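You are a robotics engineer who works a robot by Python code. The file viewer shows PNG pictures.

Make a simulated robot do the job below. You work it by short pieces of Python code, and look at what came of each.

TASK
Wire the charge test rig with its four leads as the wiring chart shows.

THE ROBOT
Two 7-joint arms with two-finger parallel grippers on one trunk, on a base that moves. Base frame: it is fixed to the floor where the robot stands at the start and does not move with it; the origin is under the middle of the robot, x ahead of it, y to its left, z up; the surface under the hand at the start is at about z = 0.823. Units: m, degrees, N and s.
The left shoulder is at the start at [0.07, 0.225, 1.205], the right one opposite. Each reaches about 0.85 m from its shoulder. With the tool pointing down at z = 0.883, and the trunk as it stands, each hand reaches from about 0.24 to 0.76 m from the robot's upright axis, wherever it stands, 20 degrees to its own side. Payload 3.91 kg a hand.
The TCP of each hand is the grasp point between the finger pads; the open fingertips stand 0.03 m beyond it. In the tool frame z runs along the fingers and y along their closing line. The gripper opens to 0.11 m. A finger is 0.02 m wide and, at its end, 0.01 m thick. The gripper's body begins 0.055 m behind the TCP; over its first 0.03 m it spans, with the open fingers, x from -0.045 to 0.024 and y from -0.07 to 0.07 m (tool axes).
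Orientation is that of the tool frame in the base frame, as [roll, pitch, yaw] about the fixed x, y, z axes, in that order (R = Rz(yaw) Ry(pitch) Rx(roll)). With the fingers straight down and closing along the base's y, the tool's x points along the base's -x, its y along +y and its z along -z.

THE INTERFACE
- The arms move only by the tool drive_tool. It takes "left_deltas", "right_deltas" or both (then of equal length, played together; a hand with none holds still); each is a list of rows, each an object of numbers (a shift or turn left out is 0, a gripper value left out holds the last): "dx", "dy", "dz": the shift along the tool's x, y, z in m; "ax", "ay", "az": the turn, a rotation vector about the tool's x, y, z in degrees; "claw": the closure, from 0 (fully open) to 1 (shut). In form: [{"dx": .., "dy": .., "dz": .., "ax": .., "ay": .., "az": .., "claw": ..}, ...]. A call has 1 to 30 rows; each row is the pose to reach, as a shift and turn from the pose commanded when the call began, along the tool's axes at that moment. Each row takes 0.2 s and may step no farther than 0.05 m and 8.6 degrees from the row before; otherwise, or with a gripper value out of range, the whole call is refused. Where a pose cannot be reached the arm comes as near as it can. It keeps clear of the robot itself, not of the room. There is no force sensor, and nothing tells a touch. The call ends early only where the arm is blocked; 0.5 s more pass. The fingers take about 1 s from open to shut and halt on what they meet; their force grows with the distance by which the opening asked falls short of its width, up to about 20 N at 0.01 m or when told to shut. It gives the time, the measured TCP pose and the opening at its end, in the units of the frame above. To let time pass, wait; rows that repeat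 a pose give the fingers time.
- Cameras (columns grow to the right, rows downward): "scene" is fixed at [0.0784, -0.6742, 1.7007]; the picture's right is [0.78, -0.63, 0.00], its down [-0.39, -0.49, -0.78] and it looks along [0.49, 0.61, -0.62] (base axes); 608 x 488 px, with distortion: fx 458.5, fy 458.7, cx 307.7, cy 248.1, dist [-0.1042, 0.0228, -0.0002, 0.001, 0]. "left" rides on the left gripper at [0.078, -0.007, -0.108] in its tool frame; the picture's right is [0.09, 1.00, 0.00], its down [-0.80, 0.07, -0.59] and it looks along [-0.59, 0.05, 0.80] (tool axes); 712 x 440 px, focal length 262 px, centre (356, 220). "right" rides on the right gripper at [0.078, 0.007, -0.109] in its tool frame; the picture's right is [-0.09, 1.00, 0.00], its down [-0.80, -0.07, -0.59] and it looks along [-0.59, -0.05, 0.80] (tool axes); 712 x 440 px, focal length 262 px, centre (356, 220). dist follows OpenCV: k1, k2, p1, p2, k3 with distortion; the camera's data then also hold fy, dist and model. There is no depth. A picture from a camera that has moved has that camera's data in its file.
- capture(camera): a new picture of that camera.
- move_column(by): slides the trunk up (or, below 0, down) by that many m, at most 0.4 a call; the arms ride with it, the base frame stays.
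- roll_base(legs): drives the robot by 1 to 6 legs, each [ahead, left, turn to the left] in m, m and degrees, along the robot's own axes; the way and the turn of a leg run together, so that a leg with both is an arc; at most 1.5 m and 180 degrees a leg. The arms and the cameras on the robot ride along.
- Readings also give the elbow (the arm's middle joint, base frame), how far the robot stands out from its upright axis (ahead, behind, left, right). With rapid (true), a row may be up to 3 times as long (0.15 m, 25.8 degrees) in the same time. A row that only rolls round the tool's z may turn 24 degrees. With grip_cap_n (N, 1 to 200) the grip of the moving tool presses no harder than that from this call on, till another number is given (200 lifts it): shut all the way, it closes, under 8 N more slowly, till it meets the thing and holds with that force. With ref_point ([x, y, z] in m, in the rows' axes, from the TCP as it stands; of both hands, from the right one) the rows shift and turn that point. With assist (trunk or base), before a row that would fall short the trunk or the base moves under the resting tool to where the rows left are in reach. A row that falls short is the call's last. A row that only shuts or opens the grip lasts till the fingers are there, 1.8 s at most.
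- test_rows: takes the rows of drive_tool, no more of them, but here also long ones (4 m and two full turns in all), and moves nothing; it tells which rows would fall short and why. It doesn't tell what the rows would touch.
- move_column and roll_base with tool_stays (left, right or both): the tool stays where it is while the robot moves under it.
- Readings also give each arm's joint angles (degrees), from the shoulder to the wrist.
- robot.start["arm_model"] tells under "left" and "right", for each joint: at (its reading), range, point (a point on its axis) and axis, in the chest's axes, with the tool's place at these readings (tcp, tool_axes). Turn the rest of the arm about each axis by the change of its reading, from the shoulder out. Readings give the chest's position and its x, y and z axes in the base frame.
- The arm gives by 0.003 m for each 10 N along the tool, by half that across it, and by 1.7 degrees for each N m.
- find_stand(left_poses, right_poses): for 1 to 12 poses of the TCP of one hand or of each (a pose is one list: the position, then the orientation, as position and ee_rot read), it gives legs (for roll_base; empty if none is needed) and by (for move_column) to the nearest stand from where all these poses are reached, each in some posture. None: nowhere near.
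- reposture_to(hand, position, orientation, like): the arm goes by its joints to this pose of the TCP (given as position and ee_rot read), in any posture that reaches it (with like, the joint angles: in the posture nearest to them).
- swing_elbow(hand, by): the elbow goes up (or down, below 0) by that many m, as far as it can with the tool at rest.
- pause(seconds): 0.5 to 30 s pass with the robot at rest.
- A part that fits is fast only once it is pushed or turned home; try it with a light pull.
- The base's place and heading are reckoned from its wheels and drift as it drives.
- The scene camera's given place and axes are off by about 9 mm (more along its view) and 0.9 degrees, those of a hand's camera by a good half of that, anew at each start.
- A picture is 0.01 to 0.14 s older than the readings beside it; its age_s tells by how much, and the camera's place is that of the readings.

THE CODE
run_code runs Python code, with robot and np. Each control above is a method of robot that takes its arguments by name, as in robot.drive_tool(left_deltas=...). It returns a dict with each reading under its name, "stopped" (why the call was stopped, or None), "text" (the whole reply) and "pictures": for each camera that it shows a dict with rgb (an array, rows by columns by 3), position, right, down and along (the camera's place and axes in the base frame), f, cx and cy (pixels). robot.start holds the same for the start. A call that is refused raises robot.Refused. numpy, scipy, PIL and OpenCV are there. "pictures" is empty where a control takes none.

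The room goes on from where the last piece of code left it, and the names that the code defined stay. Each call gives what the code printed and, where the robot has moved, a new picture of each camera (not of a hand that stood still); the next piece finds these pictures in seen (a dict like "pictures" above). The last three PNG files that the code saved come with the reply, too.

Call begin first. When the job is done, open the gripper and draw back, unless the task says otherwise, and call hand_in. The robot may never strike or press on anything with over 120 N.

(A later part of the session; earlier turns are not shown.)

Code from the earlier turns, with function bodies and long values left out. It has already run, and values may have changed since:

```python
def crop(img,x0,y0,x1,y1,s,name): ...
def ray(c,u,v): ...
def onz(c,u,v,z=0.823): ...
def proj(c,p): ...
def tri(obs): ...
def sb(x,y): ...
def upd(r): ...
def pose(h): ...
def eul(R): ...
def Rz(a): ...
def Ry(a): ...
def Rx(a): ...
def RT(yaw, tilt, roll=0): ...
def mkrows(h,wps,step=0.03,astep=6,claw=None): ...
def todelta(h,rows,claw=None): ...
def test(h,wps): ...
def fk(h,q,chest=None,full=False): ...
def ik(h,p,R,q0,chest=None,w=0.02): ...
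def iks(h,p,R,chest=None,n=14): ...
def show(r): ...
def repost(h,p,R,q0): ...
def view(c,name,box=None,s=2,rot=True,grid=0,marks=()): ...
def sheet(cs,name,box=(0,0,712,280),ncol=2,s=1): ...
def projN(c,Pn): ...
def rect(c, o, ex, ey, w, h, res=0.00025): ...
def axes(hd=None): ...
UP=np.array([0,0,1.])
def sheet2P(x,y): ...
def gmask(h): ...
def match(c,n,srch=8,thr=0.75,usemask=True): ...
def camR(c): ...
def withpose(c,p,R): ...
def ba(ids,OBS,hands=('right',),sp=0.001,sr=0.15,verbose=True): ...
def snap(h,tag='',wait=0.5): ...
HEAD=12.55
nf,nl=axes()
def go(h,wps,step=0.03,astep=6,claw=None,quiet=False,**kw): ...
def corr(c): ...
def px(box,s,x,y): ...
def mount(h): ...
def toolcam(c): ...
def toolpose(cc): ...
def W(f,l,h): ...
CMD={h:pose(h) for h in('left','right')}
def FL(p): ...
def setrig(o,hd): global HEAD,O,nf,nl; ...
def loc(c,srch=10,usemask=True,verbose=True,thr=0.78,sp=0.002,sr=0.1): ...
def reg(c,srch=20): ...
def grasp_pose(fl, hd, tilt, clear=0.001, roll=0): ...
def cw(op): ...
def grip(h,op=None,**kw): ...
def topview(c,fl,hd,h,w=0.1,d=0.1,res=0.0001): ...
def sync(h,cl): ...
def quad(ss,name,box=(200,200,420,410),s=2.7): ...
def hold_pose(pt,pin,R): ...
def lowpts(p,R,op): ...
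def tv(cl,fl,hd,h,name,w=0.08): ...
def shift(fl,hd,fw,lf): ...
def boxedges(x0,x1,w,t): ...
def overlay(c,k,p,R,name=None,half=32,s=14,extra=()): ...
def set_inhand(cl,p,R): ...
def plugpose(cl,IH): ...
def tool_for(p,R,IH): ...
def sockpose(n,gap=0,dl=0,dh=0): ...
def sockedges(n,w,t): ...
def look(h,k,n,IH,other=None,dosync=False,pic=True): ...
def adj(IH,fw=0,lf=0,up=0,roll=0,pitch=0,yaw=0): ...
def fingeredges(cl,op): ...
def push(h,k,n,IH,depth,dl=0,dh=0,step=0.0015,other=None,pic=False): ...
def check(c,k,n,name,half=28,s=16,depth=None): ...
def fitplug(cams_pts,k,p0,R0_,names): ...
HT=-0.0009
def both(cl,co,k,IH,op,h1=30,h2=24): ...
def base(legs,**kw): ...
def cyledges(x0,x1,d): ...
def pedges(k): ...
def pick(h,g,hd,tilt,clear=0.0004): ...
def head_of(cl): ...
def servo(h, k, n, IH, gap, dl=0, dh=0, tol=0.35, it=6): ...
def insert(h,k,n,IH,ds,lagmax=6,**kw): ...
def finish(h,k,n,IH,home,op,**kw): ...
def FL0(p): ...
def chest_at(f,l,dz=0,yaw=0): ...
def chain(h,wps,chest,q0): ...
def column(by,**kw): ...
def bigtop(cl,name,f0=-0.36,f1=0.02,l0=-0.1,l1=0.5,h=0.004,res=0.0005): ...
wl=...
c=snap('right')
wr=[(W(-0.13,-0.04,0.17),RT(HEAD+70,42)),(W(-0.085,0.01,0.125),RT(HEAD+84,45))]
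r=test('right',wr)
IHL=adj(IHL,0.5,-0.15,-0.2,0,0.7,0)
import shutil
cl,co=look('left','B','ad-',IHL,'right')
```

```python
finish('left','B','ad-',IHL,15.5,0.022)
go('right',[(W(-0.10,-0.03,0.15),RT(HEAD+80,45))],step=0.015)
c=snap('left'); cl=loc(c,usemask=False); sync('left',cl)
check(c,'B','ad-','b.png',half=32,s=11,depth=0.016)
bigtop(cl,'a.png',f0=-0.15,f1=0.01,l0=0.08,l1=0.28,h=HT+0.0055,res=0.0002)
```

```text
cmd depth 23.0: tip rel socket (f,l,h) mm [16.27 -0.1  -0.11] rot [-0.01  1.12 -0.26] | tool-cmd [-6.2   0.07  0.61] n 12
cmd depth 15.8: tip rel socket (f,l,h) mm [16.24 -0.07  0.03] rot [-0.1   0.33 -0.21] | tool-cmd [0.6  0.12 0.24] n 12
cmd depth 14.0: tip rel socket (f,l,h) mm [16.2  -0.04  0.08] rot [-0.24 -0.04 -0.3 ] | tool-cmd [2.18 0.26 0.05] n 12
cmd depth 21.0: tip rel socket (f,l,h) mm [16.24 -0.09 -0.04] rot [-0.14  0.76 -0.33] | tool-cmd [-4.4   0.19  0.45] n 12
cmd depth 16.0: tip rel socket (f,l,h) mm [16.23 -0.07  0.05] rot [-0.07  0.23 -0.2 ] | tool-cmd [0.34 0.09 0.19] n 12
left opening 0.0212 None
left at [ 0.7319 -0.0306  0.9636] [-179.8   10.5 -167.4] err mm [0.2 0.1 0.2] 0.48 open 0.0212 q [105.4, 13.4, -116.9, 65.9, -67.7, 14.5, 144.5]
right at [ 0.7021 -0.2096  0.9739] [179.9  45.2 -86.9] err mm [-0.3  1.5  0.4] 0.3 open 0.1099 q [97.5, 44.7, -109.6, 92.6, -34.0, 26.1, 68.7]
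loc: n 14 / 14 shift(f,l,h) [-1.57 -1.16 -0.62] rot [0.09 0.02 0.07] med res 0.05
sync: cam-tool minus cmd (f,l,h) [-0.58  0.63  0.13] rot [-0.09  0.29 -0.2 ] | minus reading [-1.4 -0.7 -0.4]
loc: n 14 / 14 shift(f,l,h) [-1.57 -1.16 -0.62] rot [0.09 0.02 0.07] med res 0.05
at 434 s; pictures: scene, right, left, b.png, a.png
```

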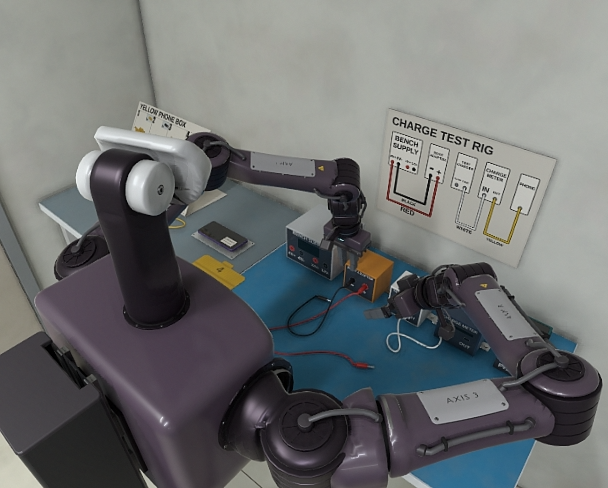

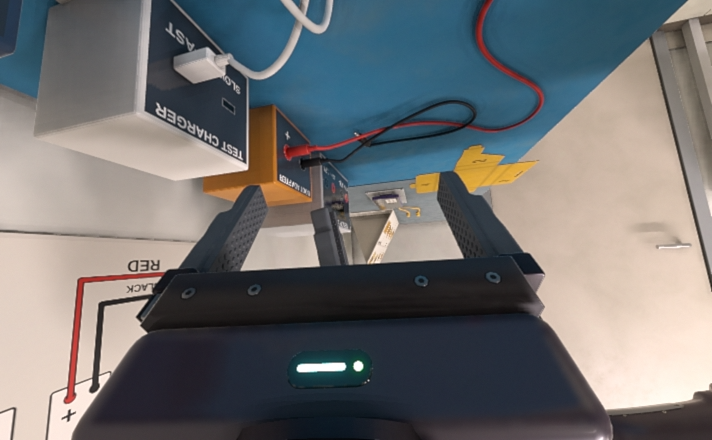

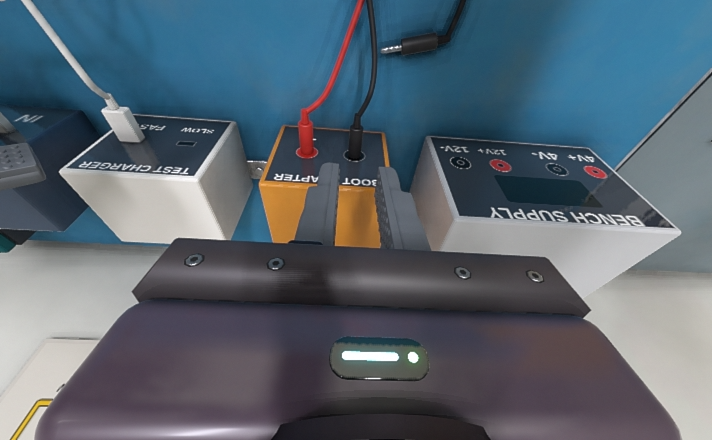

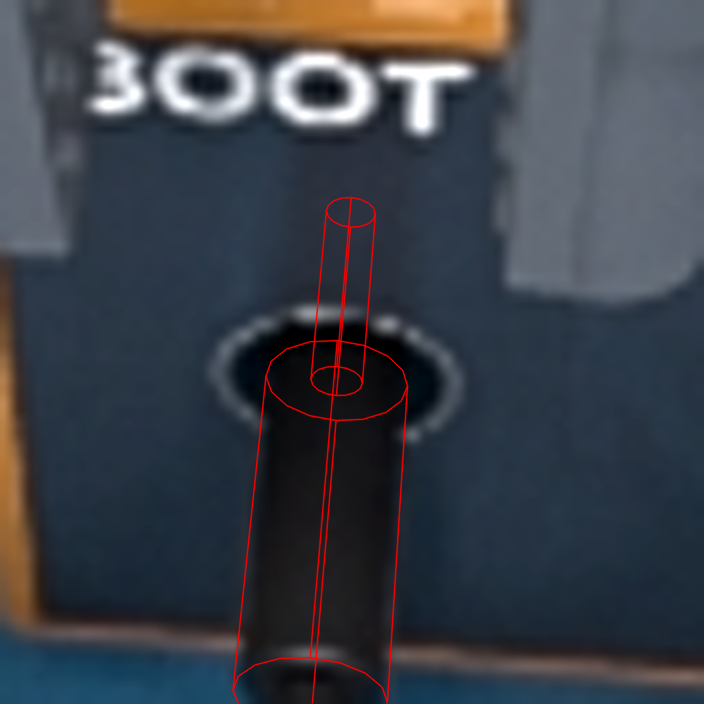

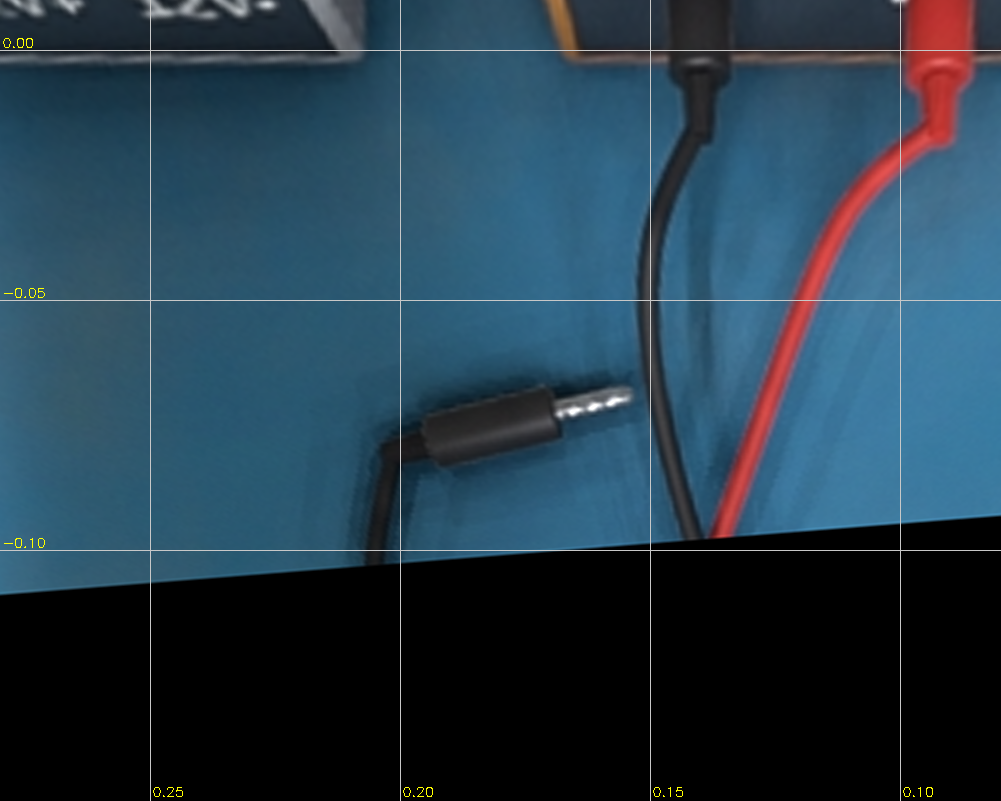

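```python
hdB=-77.5; gB=shift((-0.072,0.1685),hdB,-0.0155,0)
pg,Rg=grasp_pose(gB,hdB,10,clear=HT+0.0005)
p,R=CMD['left']
wl=[(p-nf*0.04+UP*0.02,R),(pg+UP*0.12,Rg),(pg+UP*0.045,Rg)]
r=test('left',wl+[(pg,Rg)])
if 'every row' in r['text']:
    go('left',wl,step=0.015,astep=5,claw=cw(0.023))
    c=snap('left'); cl=loc(c,usemask=False); sync('left',cl); tv(cl,gB,hdB,HT+0.0055,'a.png')
    view(snap('right',wait=0),'b.png',(280,90,440,260),5)
```

```text
every row is in reach
left at [0.6802 0.0067 0.8988] [179.9  10.3 115.5] err mm [ 3.9 -0.6 -0.6] 0.32 open 0.0229 q [103.9, 25.2, -125.3, 76.1, -53.9, 22.9, 67.9]
loc: n 5 / 5 shift(f,l,h) [-1.42 -1.7  -0.28] rot [-0.04 -0.05  0.06] med res 0.11
sync: cam-tool minus cmd (f,l,h) [ 1.64 -1.85  0.33] rot [-0.25 -0.24  0.12] | minus reading [-1.8 -0.8  0.9]
at 441 s; pictures: scene, left, a.png, b.png
```

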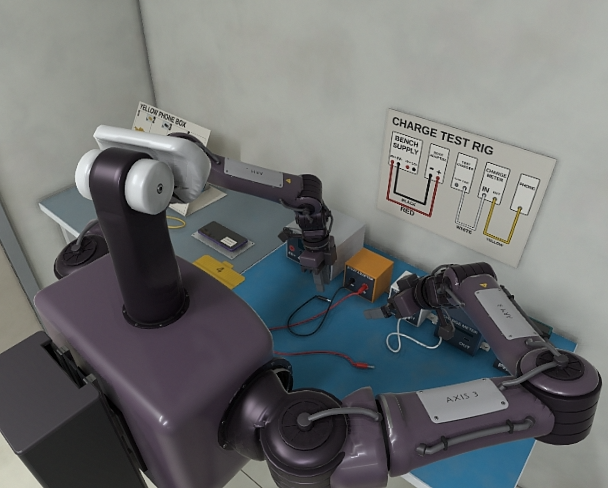

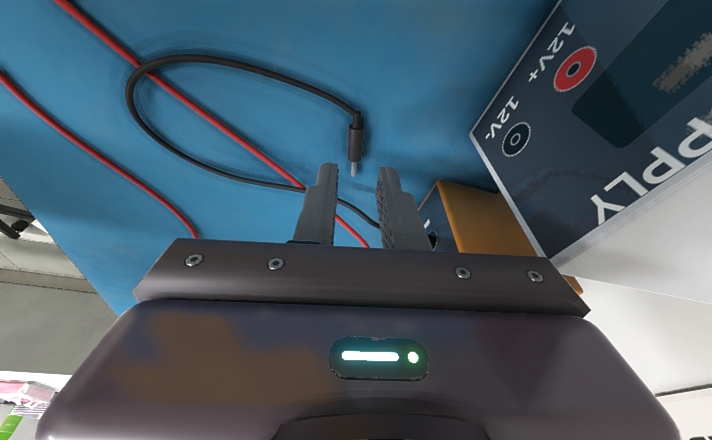

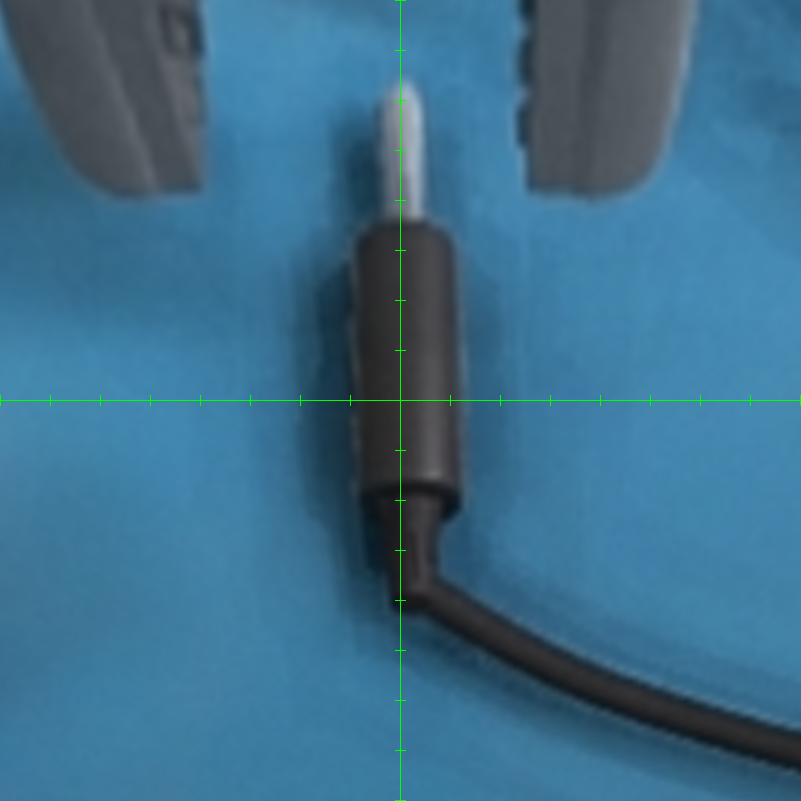

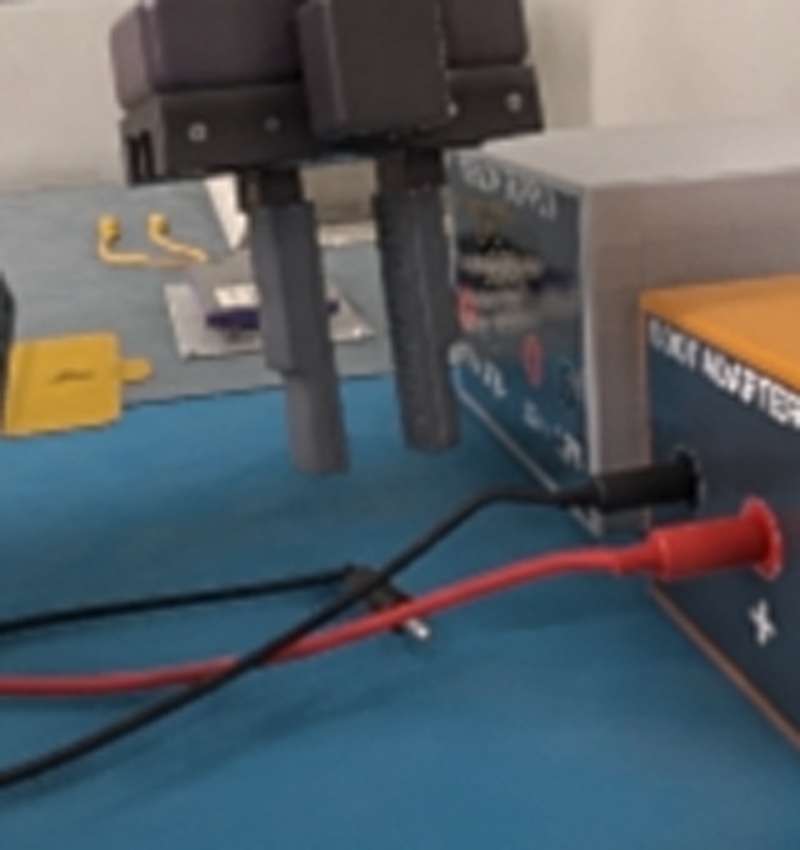

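```python
gB=shift(gB,hdB,-0.0008,-0.0007); hdB+=1.0
pg,Rg,clg=pick('left',gB,hdB,10)
t=shift(gB,hdB,0.0315,0); IHL=set_inhand(clg,W(t[0],t[1],HT+0.0055),Rz(head_of(clg))); IHL[0][1]=-0.00055; print(IHL)
overlay(clg,'B',*plugpose(clg,IHL),name='c.png',half=46,s=10)
wl=[(pg+UP*0.008+nl*0.01-nf*0.004,Rg),(pg+UP*0.02+nl*0.045-nf*0.02,Rg),(pg+UP*0.06+nl*0.07-nf*0.035,RT(HEAD-50,10)),tool_for(*sockpose('4V-',0.055,-0.02,0.015),IHL)]
r=test('left',wl+[tool_for(*sockpose('4V-',-0.025),IHL)])
go('left',wl,step=0.008,astep=3)
```

```text
left at [0.6767 0.0093 0.8663] [179.4  10.2 116.1] err mm [1.4 1.6 0. ] 0.67 open 0.0229 q [100.1, 25.2, -125.6, 75.0, -51.6, 20.0, 67.7]
loc: n 4 / 4 shift(f,l,h) [-0.65 -2.25  0.38] rot [ 0.04 -0.04  0.05] med res 0.06
sync: cam-tool minus cmd (f,l,h) [0.23 0.66 0.46] rot [ 0.22 -0.5  -0.39] | minus reading [-1.3 -0.8  0.3]
left at [0.6753 0.0089 0.8541] [-179.8   10.   116.5] err mm [ 0.   1.2 -0.2] 0.2 open 0.0228 q [98.4, 24.3, -125.7, 73.2, -51.2, 20.3, 67.6]
left opening 0.0099 None
loc: only 2 features
tool [-0.076   0.1908  0.0321] wanted [-0.0774  0.1893  0.0308]
(array([-0.0325, -0.0006,  0.0335]), array([[-0.9853, -0.0004, -0.1709],
       [ 0.    ,  1.    , -0.0021],
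       [ 0.1709, -0.0021, -0.9853]]))
every row is in reach
left at [0.6362 0.1127 0.9076] [ 179.8    9.5 -166.7] err mm [ 1.   0.7 -1.9] 0.6 open 0.0099 q [100.6, 43.7, -113.8, 86.6, -67.0, 1.8, 134.0]
at 453 s; pictures: scene, left, c.png
```

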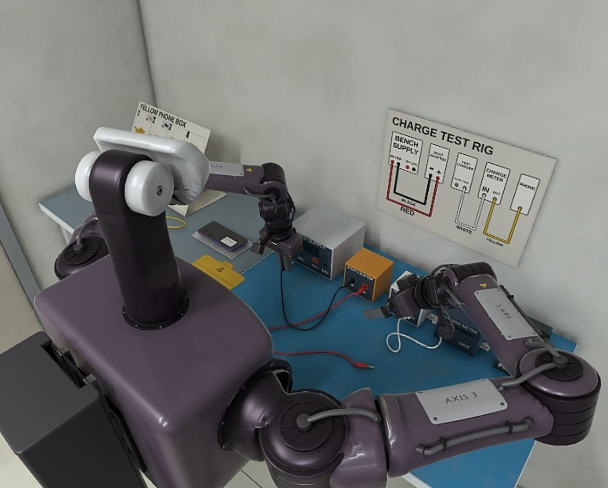

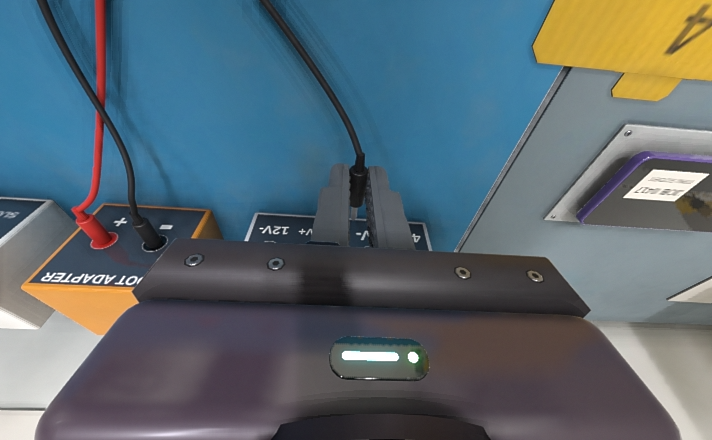

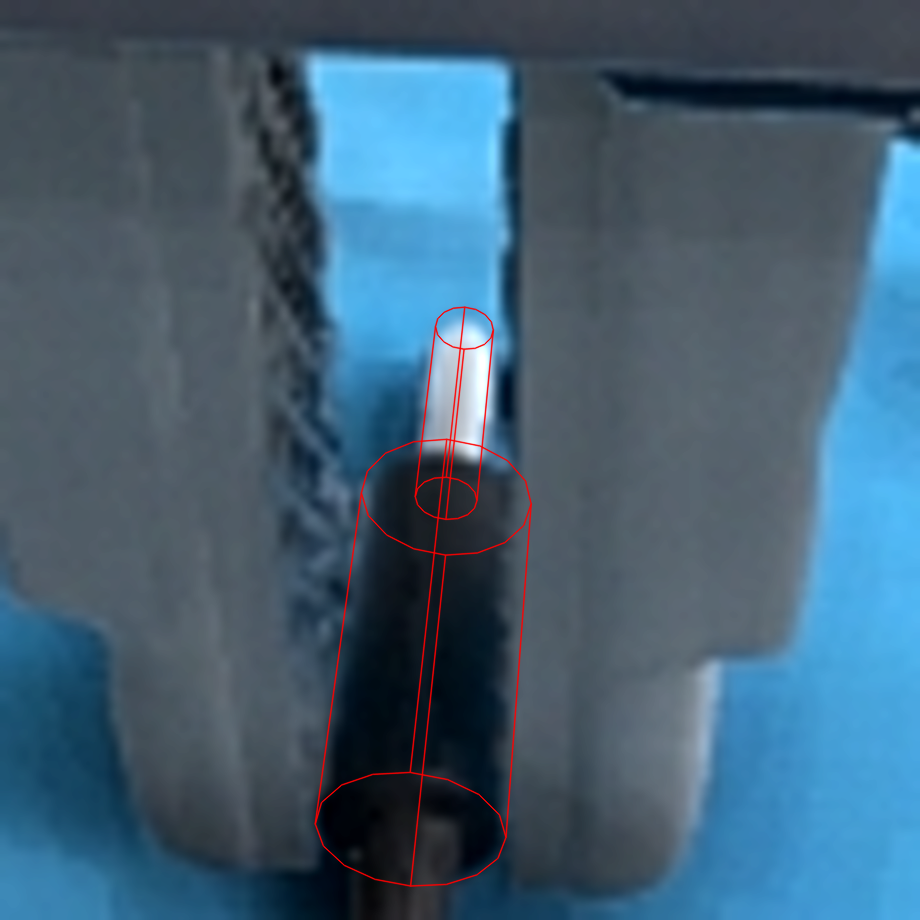

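```python
wr=[(W(-0.10,0.06,0.14),RT(HEAD+80,45)),(W(-0.09,0.16,0.12),RT(HEAD+82,45))]
r=test('right',wr)
if 'every row' in r['text']: go('right',wr,step=0.015)
cl,_=look('left','B','4V-',IHL,dosync=True,pic=False)
go('left',[tool_for(*sockpose('4V-',0.035,-0.02,0.01),IHL)],step=0.008)
cl,co=look('left','B','4V-',IHL,'right'); both(cl,co,'B',IHL,0.0097,h1=44,h2=26)
```

```text
every row is in reach
right at [ 0.6705 -0.0217  0.9437] [179.9  45.1 -85.4] err mm [0.9 2.  0.2] 0.31 open 0.1099 q [88.7, 15.1, -105.2, 74.4, -31.1, 17.6, 75.9]
tip rel socket (f,l,h) mm [-55.54 -17.46  13.16] rot [0.2  0.36 0.32] | tool-cmd [-0.37  2.23 -1.6 ] n 4
left at [0.656  0.1163 0.9041] [-179.6    9.7 -167.1] err mm [ 1.3 -0.2 -0.4] 0.33 open 0.0099 q [98.5, 40.5, -113.8, 80.6, -65.2, 3.0, 131.2]
loc: n 4 / 4 shift(f,l,h) [-0.98 -0.72 -0.39] rot [ 0.04 -0.04 -0.01] med res 0.07
tip rel socket (f,l,h) mm [-34.52 -20.72  10.23] rot [-0.17  0.12 -0.11] | tool-cmd [ 0.53 -0.57  0.31] n 4
loc: n 8 / 8 shift(f,l,h) [-1.41 -2.06  0.93] rot [-0.03 -0.11  0.01] med res 0.08
at 459 s; pictures: scene, right, left, a.png, b.png
```

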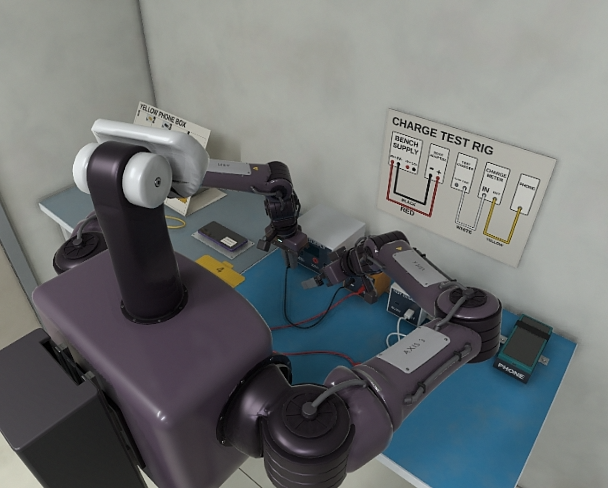

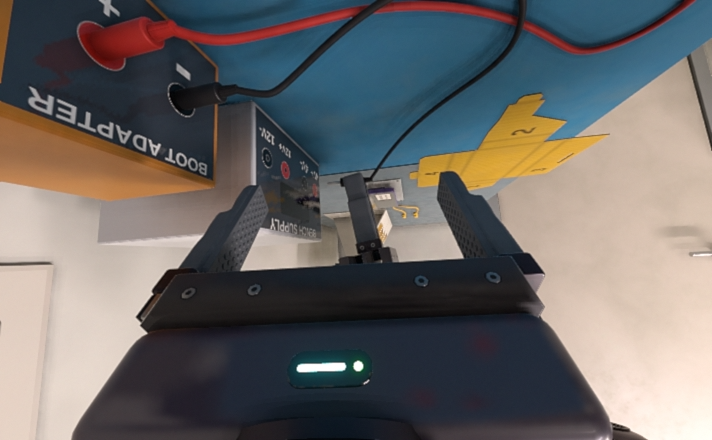

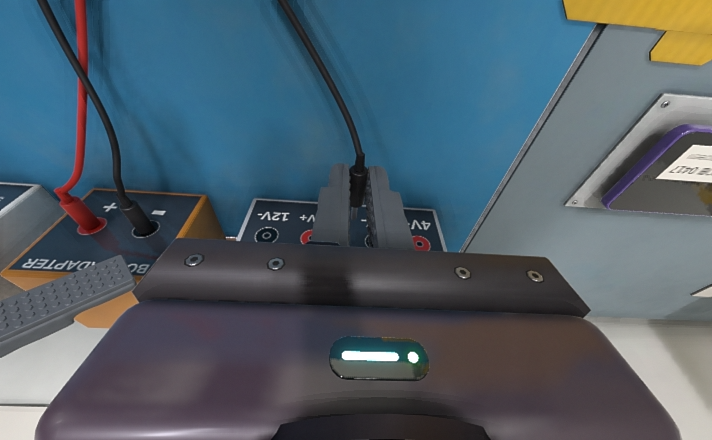

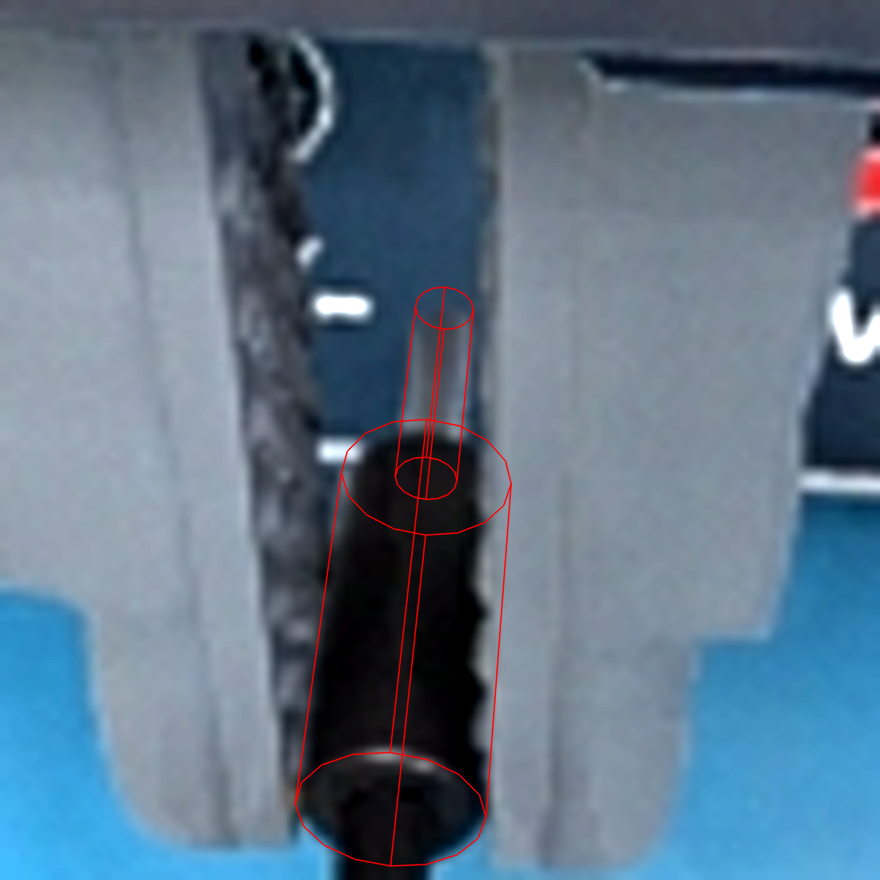

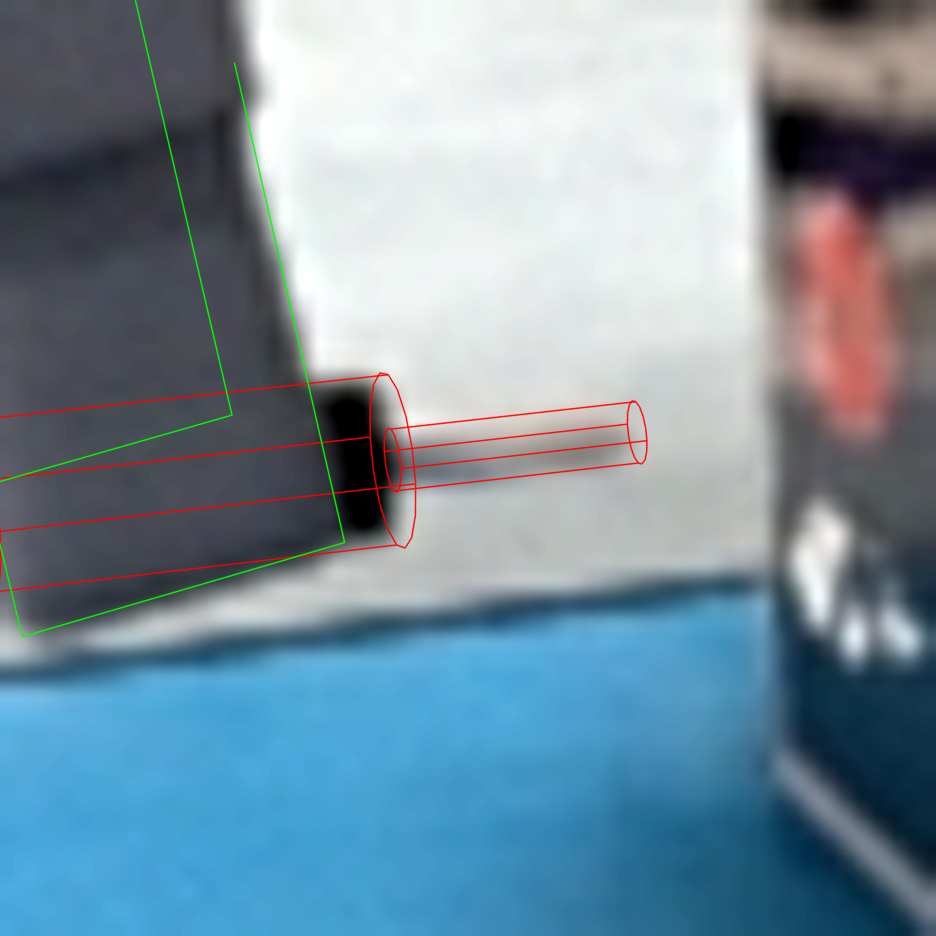

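```python
IHL=adj(IHL,-0.5,0.1,-0.2,0,0.5,0)
CMD['left']=toolpose(cl)
go('left',[tool_for(*sockpose('4V-',0.02,0,0.002),IHL),tool_for(*sockpose('4V-',0.005),IHL)],step=0.005)
cl=servo('left','B','4V-',IHL,0.002)
cl,co=look('left','B','4V-',IHL,'right')
```

```text
left at [0.6799 0.1431 0.8943] [-179.9   10.2 -167.2] err mm [ 0.1  0.4 -0.1] 0.22 open 0.0099 q [96.4, 37.4, -114.4, 70.6, -63.5, 5.6, 125.5]
tip rel socket (f,l,h) mm [-5.23 -0.09 -0.16] rot [ 0.03  0.37 -0.1 ] | tool-cmd [-0.06 -0.04  0.08] n 5
tip rel socket (f,l,h) mm [-2.58 -1.15  0.67] rot [-0.13 -0.31 -0.15] | tool-cmd [-0.72 -0.99  0.47] n 5
tip rel socket (f,l,h) mm [-2.62 -1.18  0.68] rot [-0.13 -0.3  -0.15] | tool-cmd [-0.77 -1.02  0.48] n 5
tip rel socket (f,l,h) mm [-2.14 -0.48  0.04] rot [-0.01 -0.06  0.18] | tool-cmd [-0.17 -0.59 -0.  ] n 5
tip rel socket (f,l,h) mm [-2.48  0.65  0.03] rot [ 0.04 -0.03  0.25] | tool-cmd [-0.49  0.47  0.01] n 5
tip rel socket (f,l,h) mm [-2.44  0.64  0.05] rot [ 0.04 -0.03  0.25] | tool-cmd [-0.46  0.46  0.04] n 5
loc: n 5 / 5 shift(f,l,h) [-1.49 -1.74 -0.48] rot [-0.    0.03 -0.07] med res 0.06
tip rel socket (f,l,h) mm [-2.42  0.62  0.05] rot [ 0.04 -0.02  0.24] | tool-cmd [-0.21  0.21  0.01] n 5
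loc: n 8 / 8 shift(f,l,h) [-1.58 -2.08  0.82] rot [-0.01 -0.2   0.01] med res 0.07
at 468 s; pictures: scene, left, a.png, b.png
```

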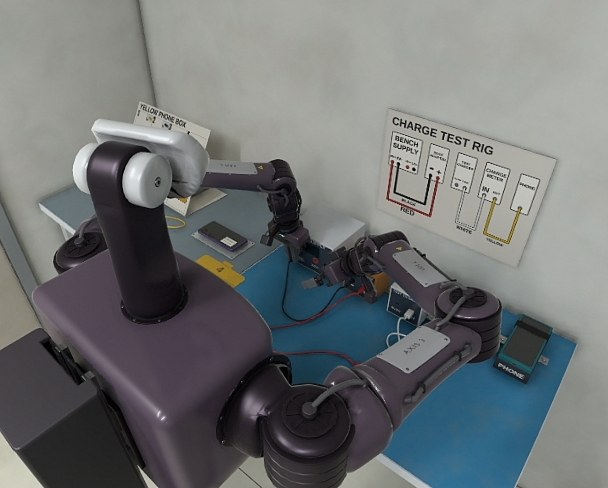

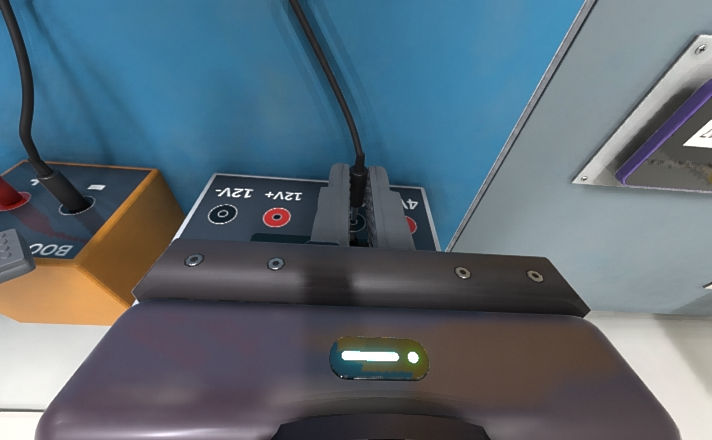

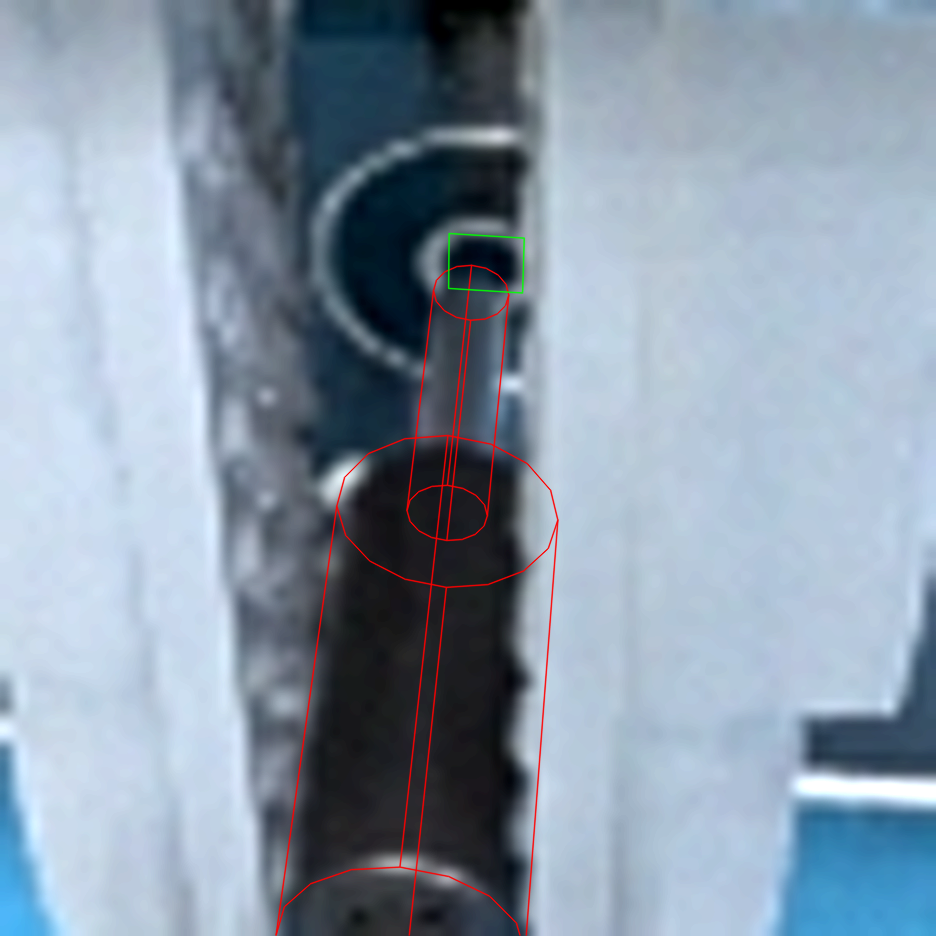

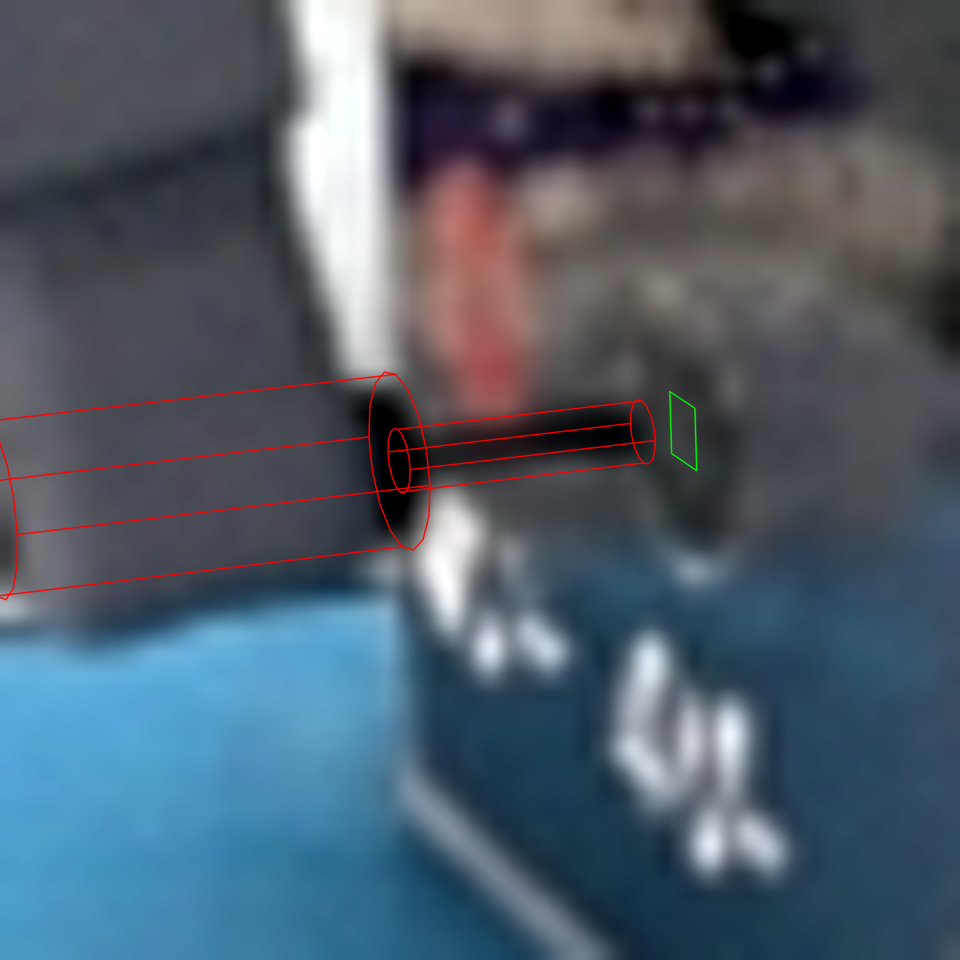

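```python
cl=insert('left','B','4V-',IHL,[1.5,3.5,6,9,12,15,18,20,22],lagmax=6.8)
cl,co=look('left','B','4V-',IHL,'right')
```

```text
cmd depth 1.5: tip rel socket (f,l,h) mm [2.18 0.22 0.05] rot [-0.01  0.03  0.21] | tool-cmd [0.7  0.08 0.07] n 5
cmd depth 3.5: tip rel socket (f,l,h) mm [ 4.26  0.19 -0.88] rot [0.01 0.1  0.17] | tool-cmd [ 0.81  0.07 -0.82] n 5
cmd depth 6.0: tip rel socket (f,l,h) mm [ 5.47  0.21 -0.61] rot [ 0.15  0.32 -0.16] | tool-cmd [-0.38  0.24 -0.4 ] n 5
cmd depth 9.0: tip rel socket (f,l,h) mm [ 8.95  0.24 -0.57] rot [ 0.12  0.37 -0.16] | tool-cmd [ 0.12  0.28 -0.33] n 6
cmd depth 12.0: tip rel socket (f,l,h) mm [10.32  0.27 -0.55] rot [ 0.15  0.3  -0.11] | tool-cmd [-1.53  0.26 -0.35] n 6
cmd depth 15.0: tip rel socket (f,l,h) mm [11.52  0.24 -0.6 ] rot [ 0.17  0.6  -0.09] | tool-cmd [-3.19  0.22 -0.21] n 6
cmd depth 18.0: tip rel socket (f,l,h) mm [14.44  0.21 -0.66] rot [ 0.14  0.69 -0.2 ] | tool-cmd [-3.23  0.27 -0.2 ] n 6
cmd depth 20.0: tip rel socket (f,l,h) mm [16.5   0.22 -0.66] rot [ 0.19  0.65 -0.14] | tool-cmd [-3.19  0.22 -0.24] n 6
cmd depth 22.0: tip rel socket (f,l,h) mm [16.52  0.21 -0.7 ] rot [ 0.15  1.01 -0.18] | tool-cmd [-4.99  0.26 -0.04] n 6
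loc: n 6 / 6 shift(f,l,h) [-1.48 -1.19 -0.83] rot [-0.01 -0.   -0.07] med res 0.04
tip rel socket (f,l,h) mm [16.52  0.21 -0.7 ] rot [ 0.16  1.03 -0.18] | tool-cmd [-4.98  0.25 -0.03] n 6
loc: n 8 / 8 shift(f,l,h) [-0.28 -3.04  0.11] rot [ 0.13 -0.05  0.04] med res 0.07
at 480 s; pictures: scene, left, a.png, b.png
```

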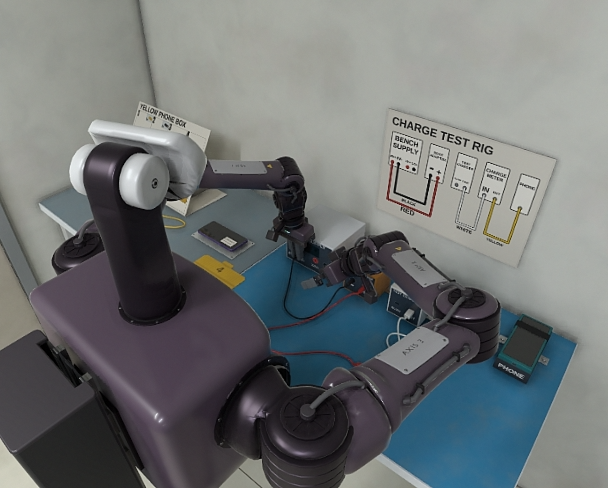

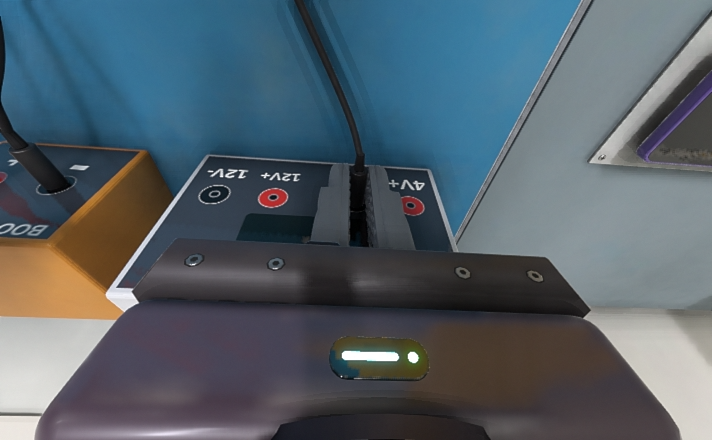

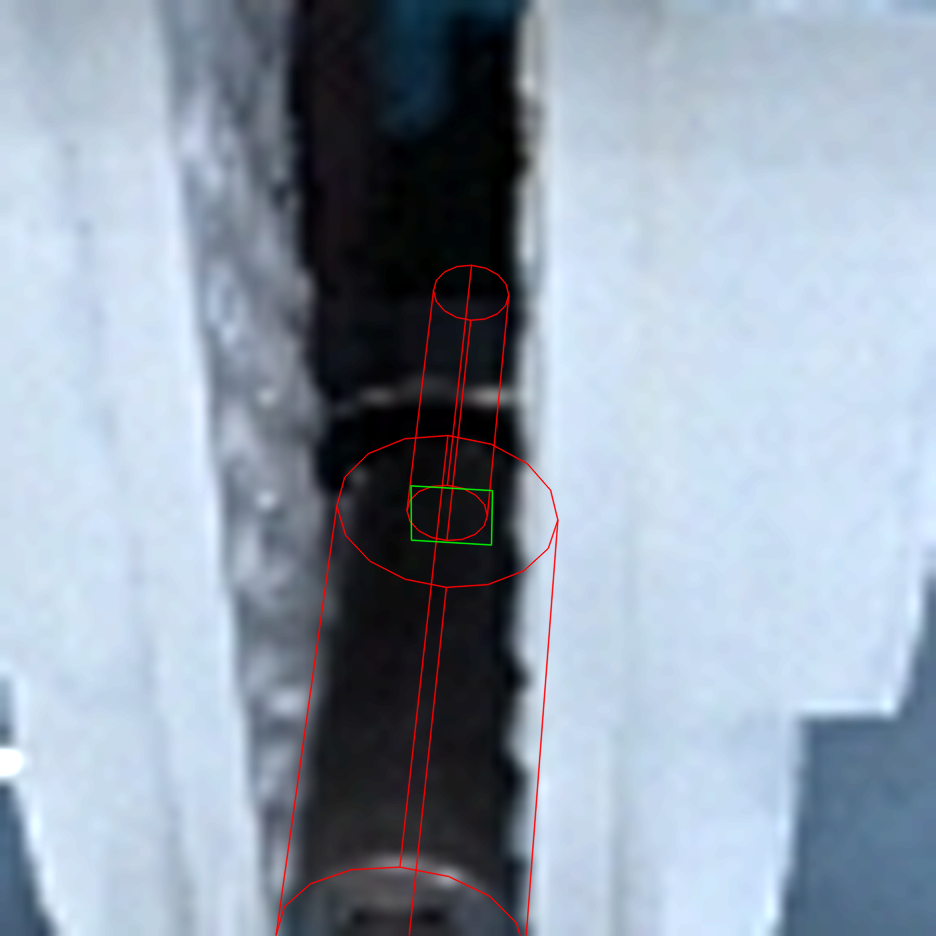

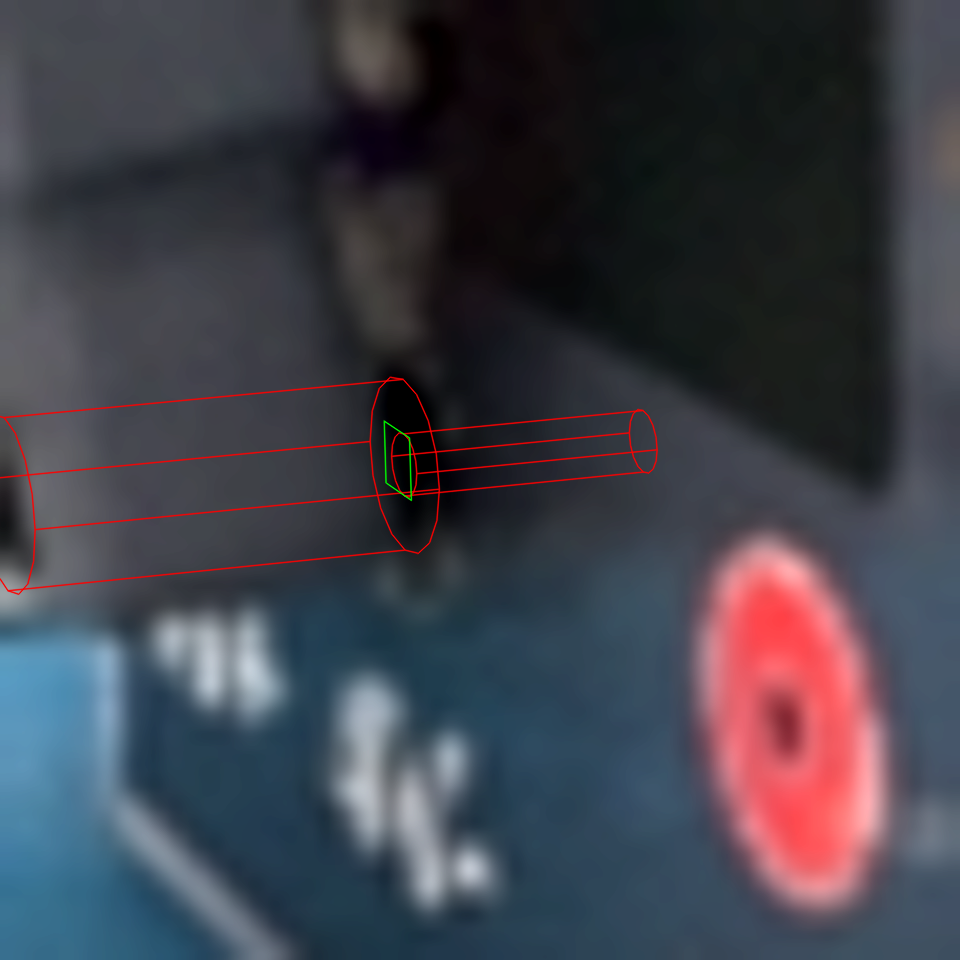

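```python
finish('left','B','4V-',IHL,15.9,0.022,dh=-0.0005)
c=snap('left'); check(c,'B','4V-','b.png',half=32,s=11,depth=0.016)
wr=[(W(-0.11,0.05,0.17),RT(HEAD+80,45)),(W(-0.16,-0.27,0.2),RT(HEAD+70,40))]
test('right',wr); go('right',wr,step=0.025)
hdR=-61; gR=(-0.1945,-0.0215)
pg,Rg=grasp_pose(gR,hdR,10,clear=HT+0.0005); p,R=CMD['left']
wl=[(p-nf*0.06+UP*0.03,R),(pg+UP*0.13,Rg),(pg+UP*0.045,Rg)]
r=test('left',wl+[(pg,Rg)])
if 'every row' in r['text']:
    go('left',wl,step=0.02,astep=5,claw=cw(0.026))
    c=snap('left'); cl=loc(c,usemask=False); sync('left',cl); tv(cl,gR,hdR,HT+0.0055,'a.png')
```

```text
cmd depth 23.4: tip rel socket (f,l,h) mm [16.58  0.2  -0.83] rot [ 0.14  1.07 -0.18] | tool-cmd [-6.3   0.24  0.37] n 6
cmd depth 16.2: tip rel socket (f,l,h) mm [16.57  0.18 -0.72] rot [ 0.2   0.29 -0.05] | tool-cmd [ 0.51  0.12 -0.03] n 6
cmd depth 14.4: tip rel socket (f,l,h) mm [16.56  0.18 -0.7 ] rot [ 0.16  0.06 -0.08] | tool-cmd [ 2.19  0.16 -0.16] n 6
cmd depth 21.4: tip rel socket (f,l,h) mm [16.65  0.17 -0.87] rot [ 0.17  0.91 -0.08] | tool-cmd [-4.31  0.14  0.22] n 6
cmd depth 16.4: tip rel socket (f,l,h) mm [16.6   0.17 -0.73] rot [ 0.18  0.23 -0.06] | tool-cmd [ 0.31  0.12 -0.08] n 6
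left opening 0.0218 None
left at [0.6924 0.145  0.9643] [-179.6   10.4 -167. ] err mm [ 1.5 -0.2  0.4] 0.28 open 0.0218 q [103.9, 36.2, -114.5, 69.4, -69.4, 10.4, 125.0]
loc: n 8 / 8 shift(f,l,h) [-0.27 -1.89 -0.51] rot [0.02 0.03 0.01] med res 0.04
every row is in reach
right at [ 0.6974 -0.4608  1.0237] [180.   40.1 -97.2] err mm [-0.3 -2.4  0.2] 0.18 open 0.1099 q [111.8, 77.8, -111.9, 98.8, -59.0, 33.2, 49.9]
every row is in reach
left at [ 0.6064 -0.2195  0.8998] [179.8   9.9 131.9] err mm [1.5 0.6 0.4] 0.22 open 0.0258 q [99.3, 6.4, -112.9, 89.5, -59.0, 5.2, 113.6]
loc: only 1 features
sync: cam-tool minus cmd (f,l,h) [2.87 1.63 0.33] rot [ 0.21 -0.02  0.02] | minus reading [ 1.1  1.7 -0.2]
at 503 s; pictures: scene, right, left, b.png, a.png
```

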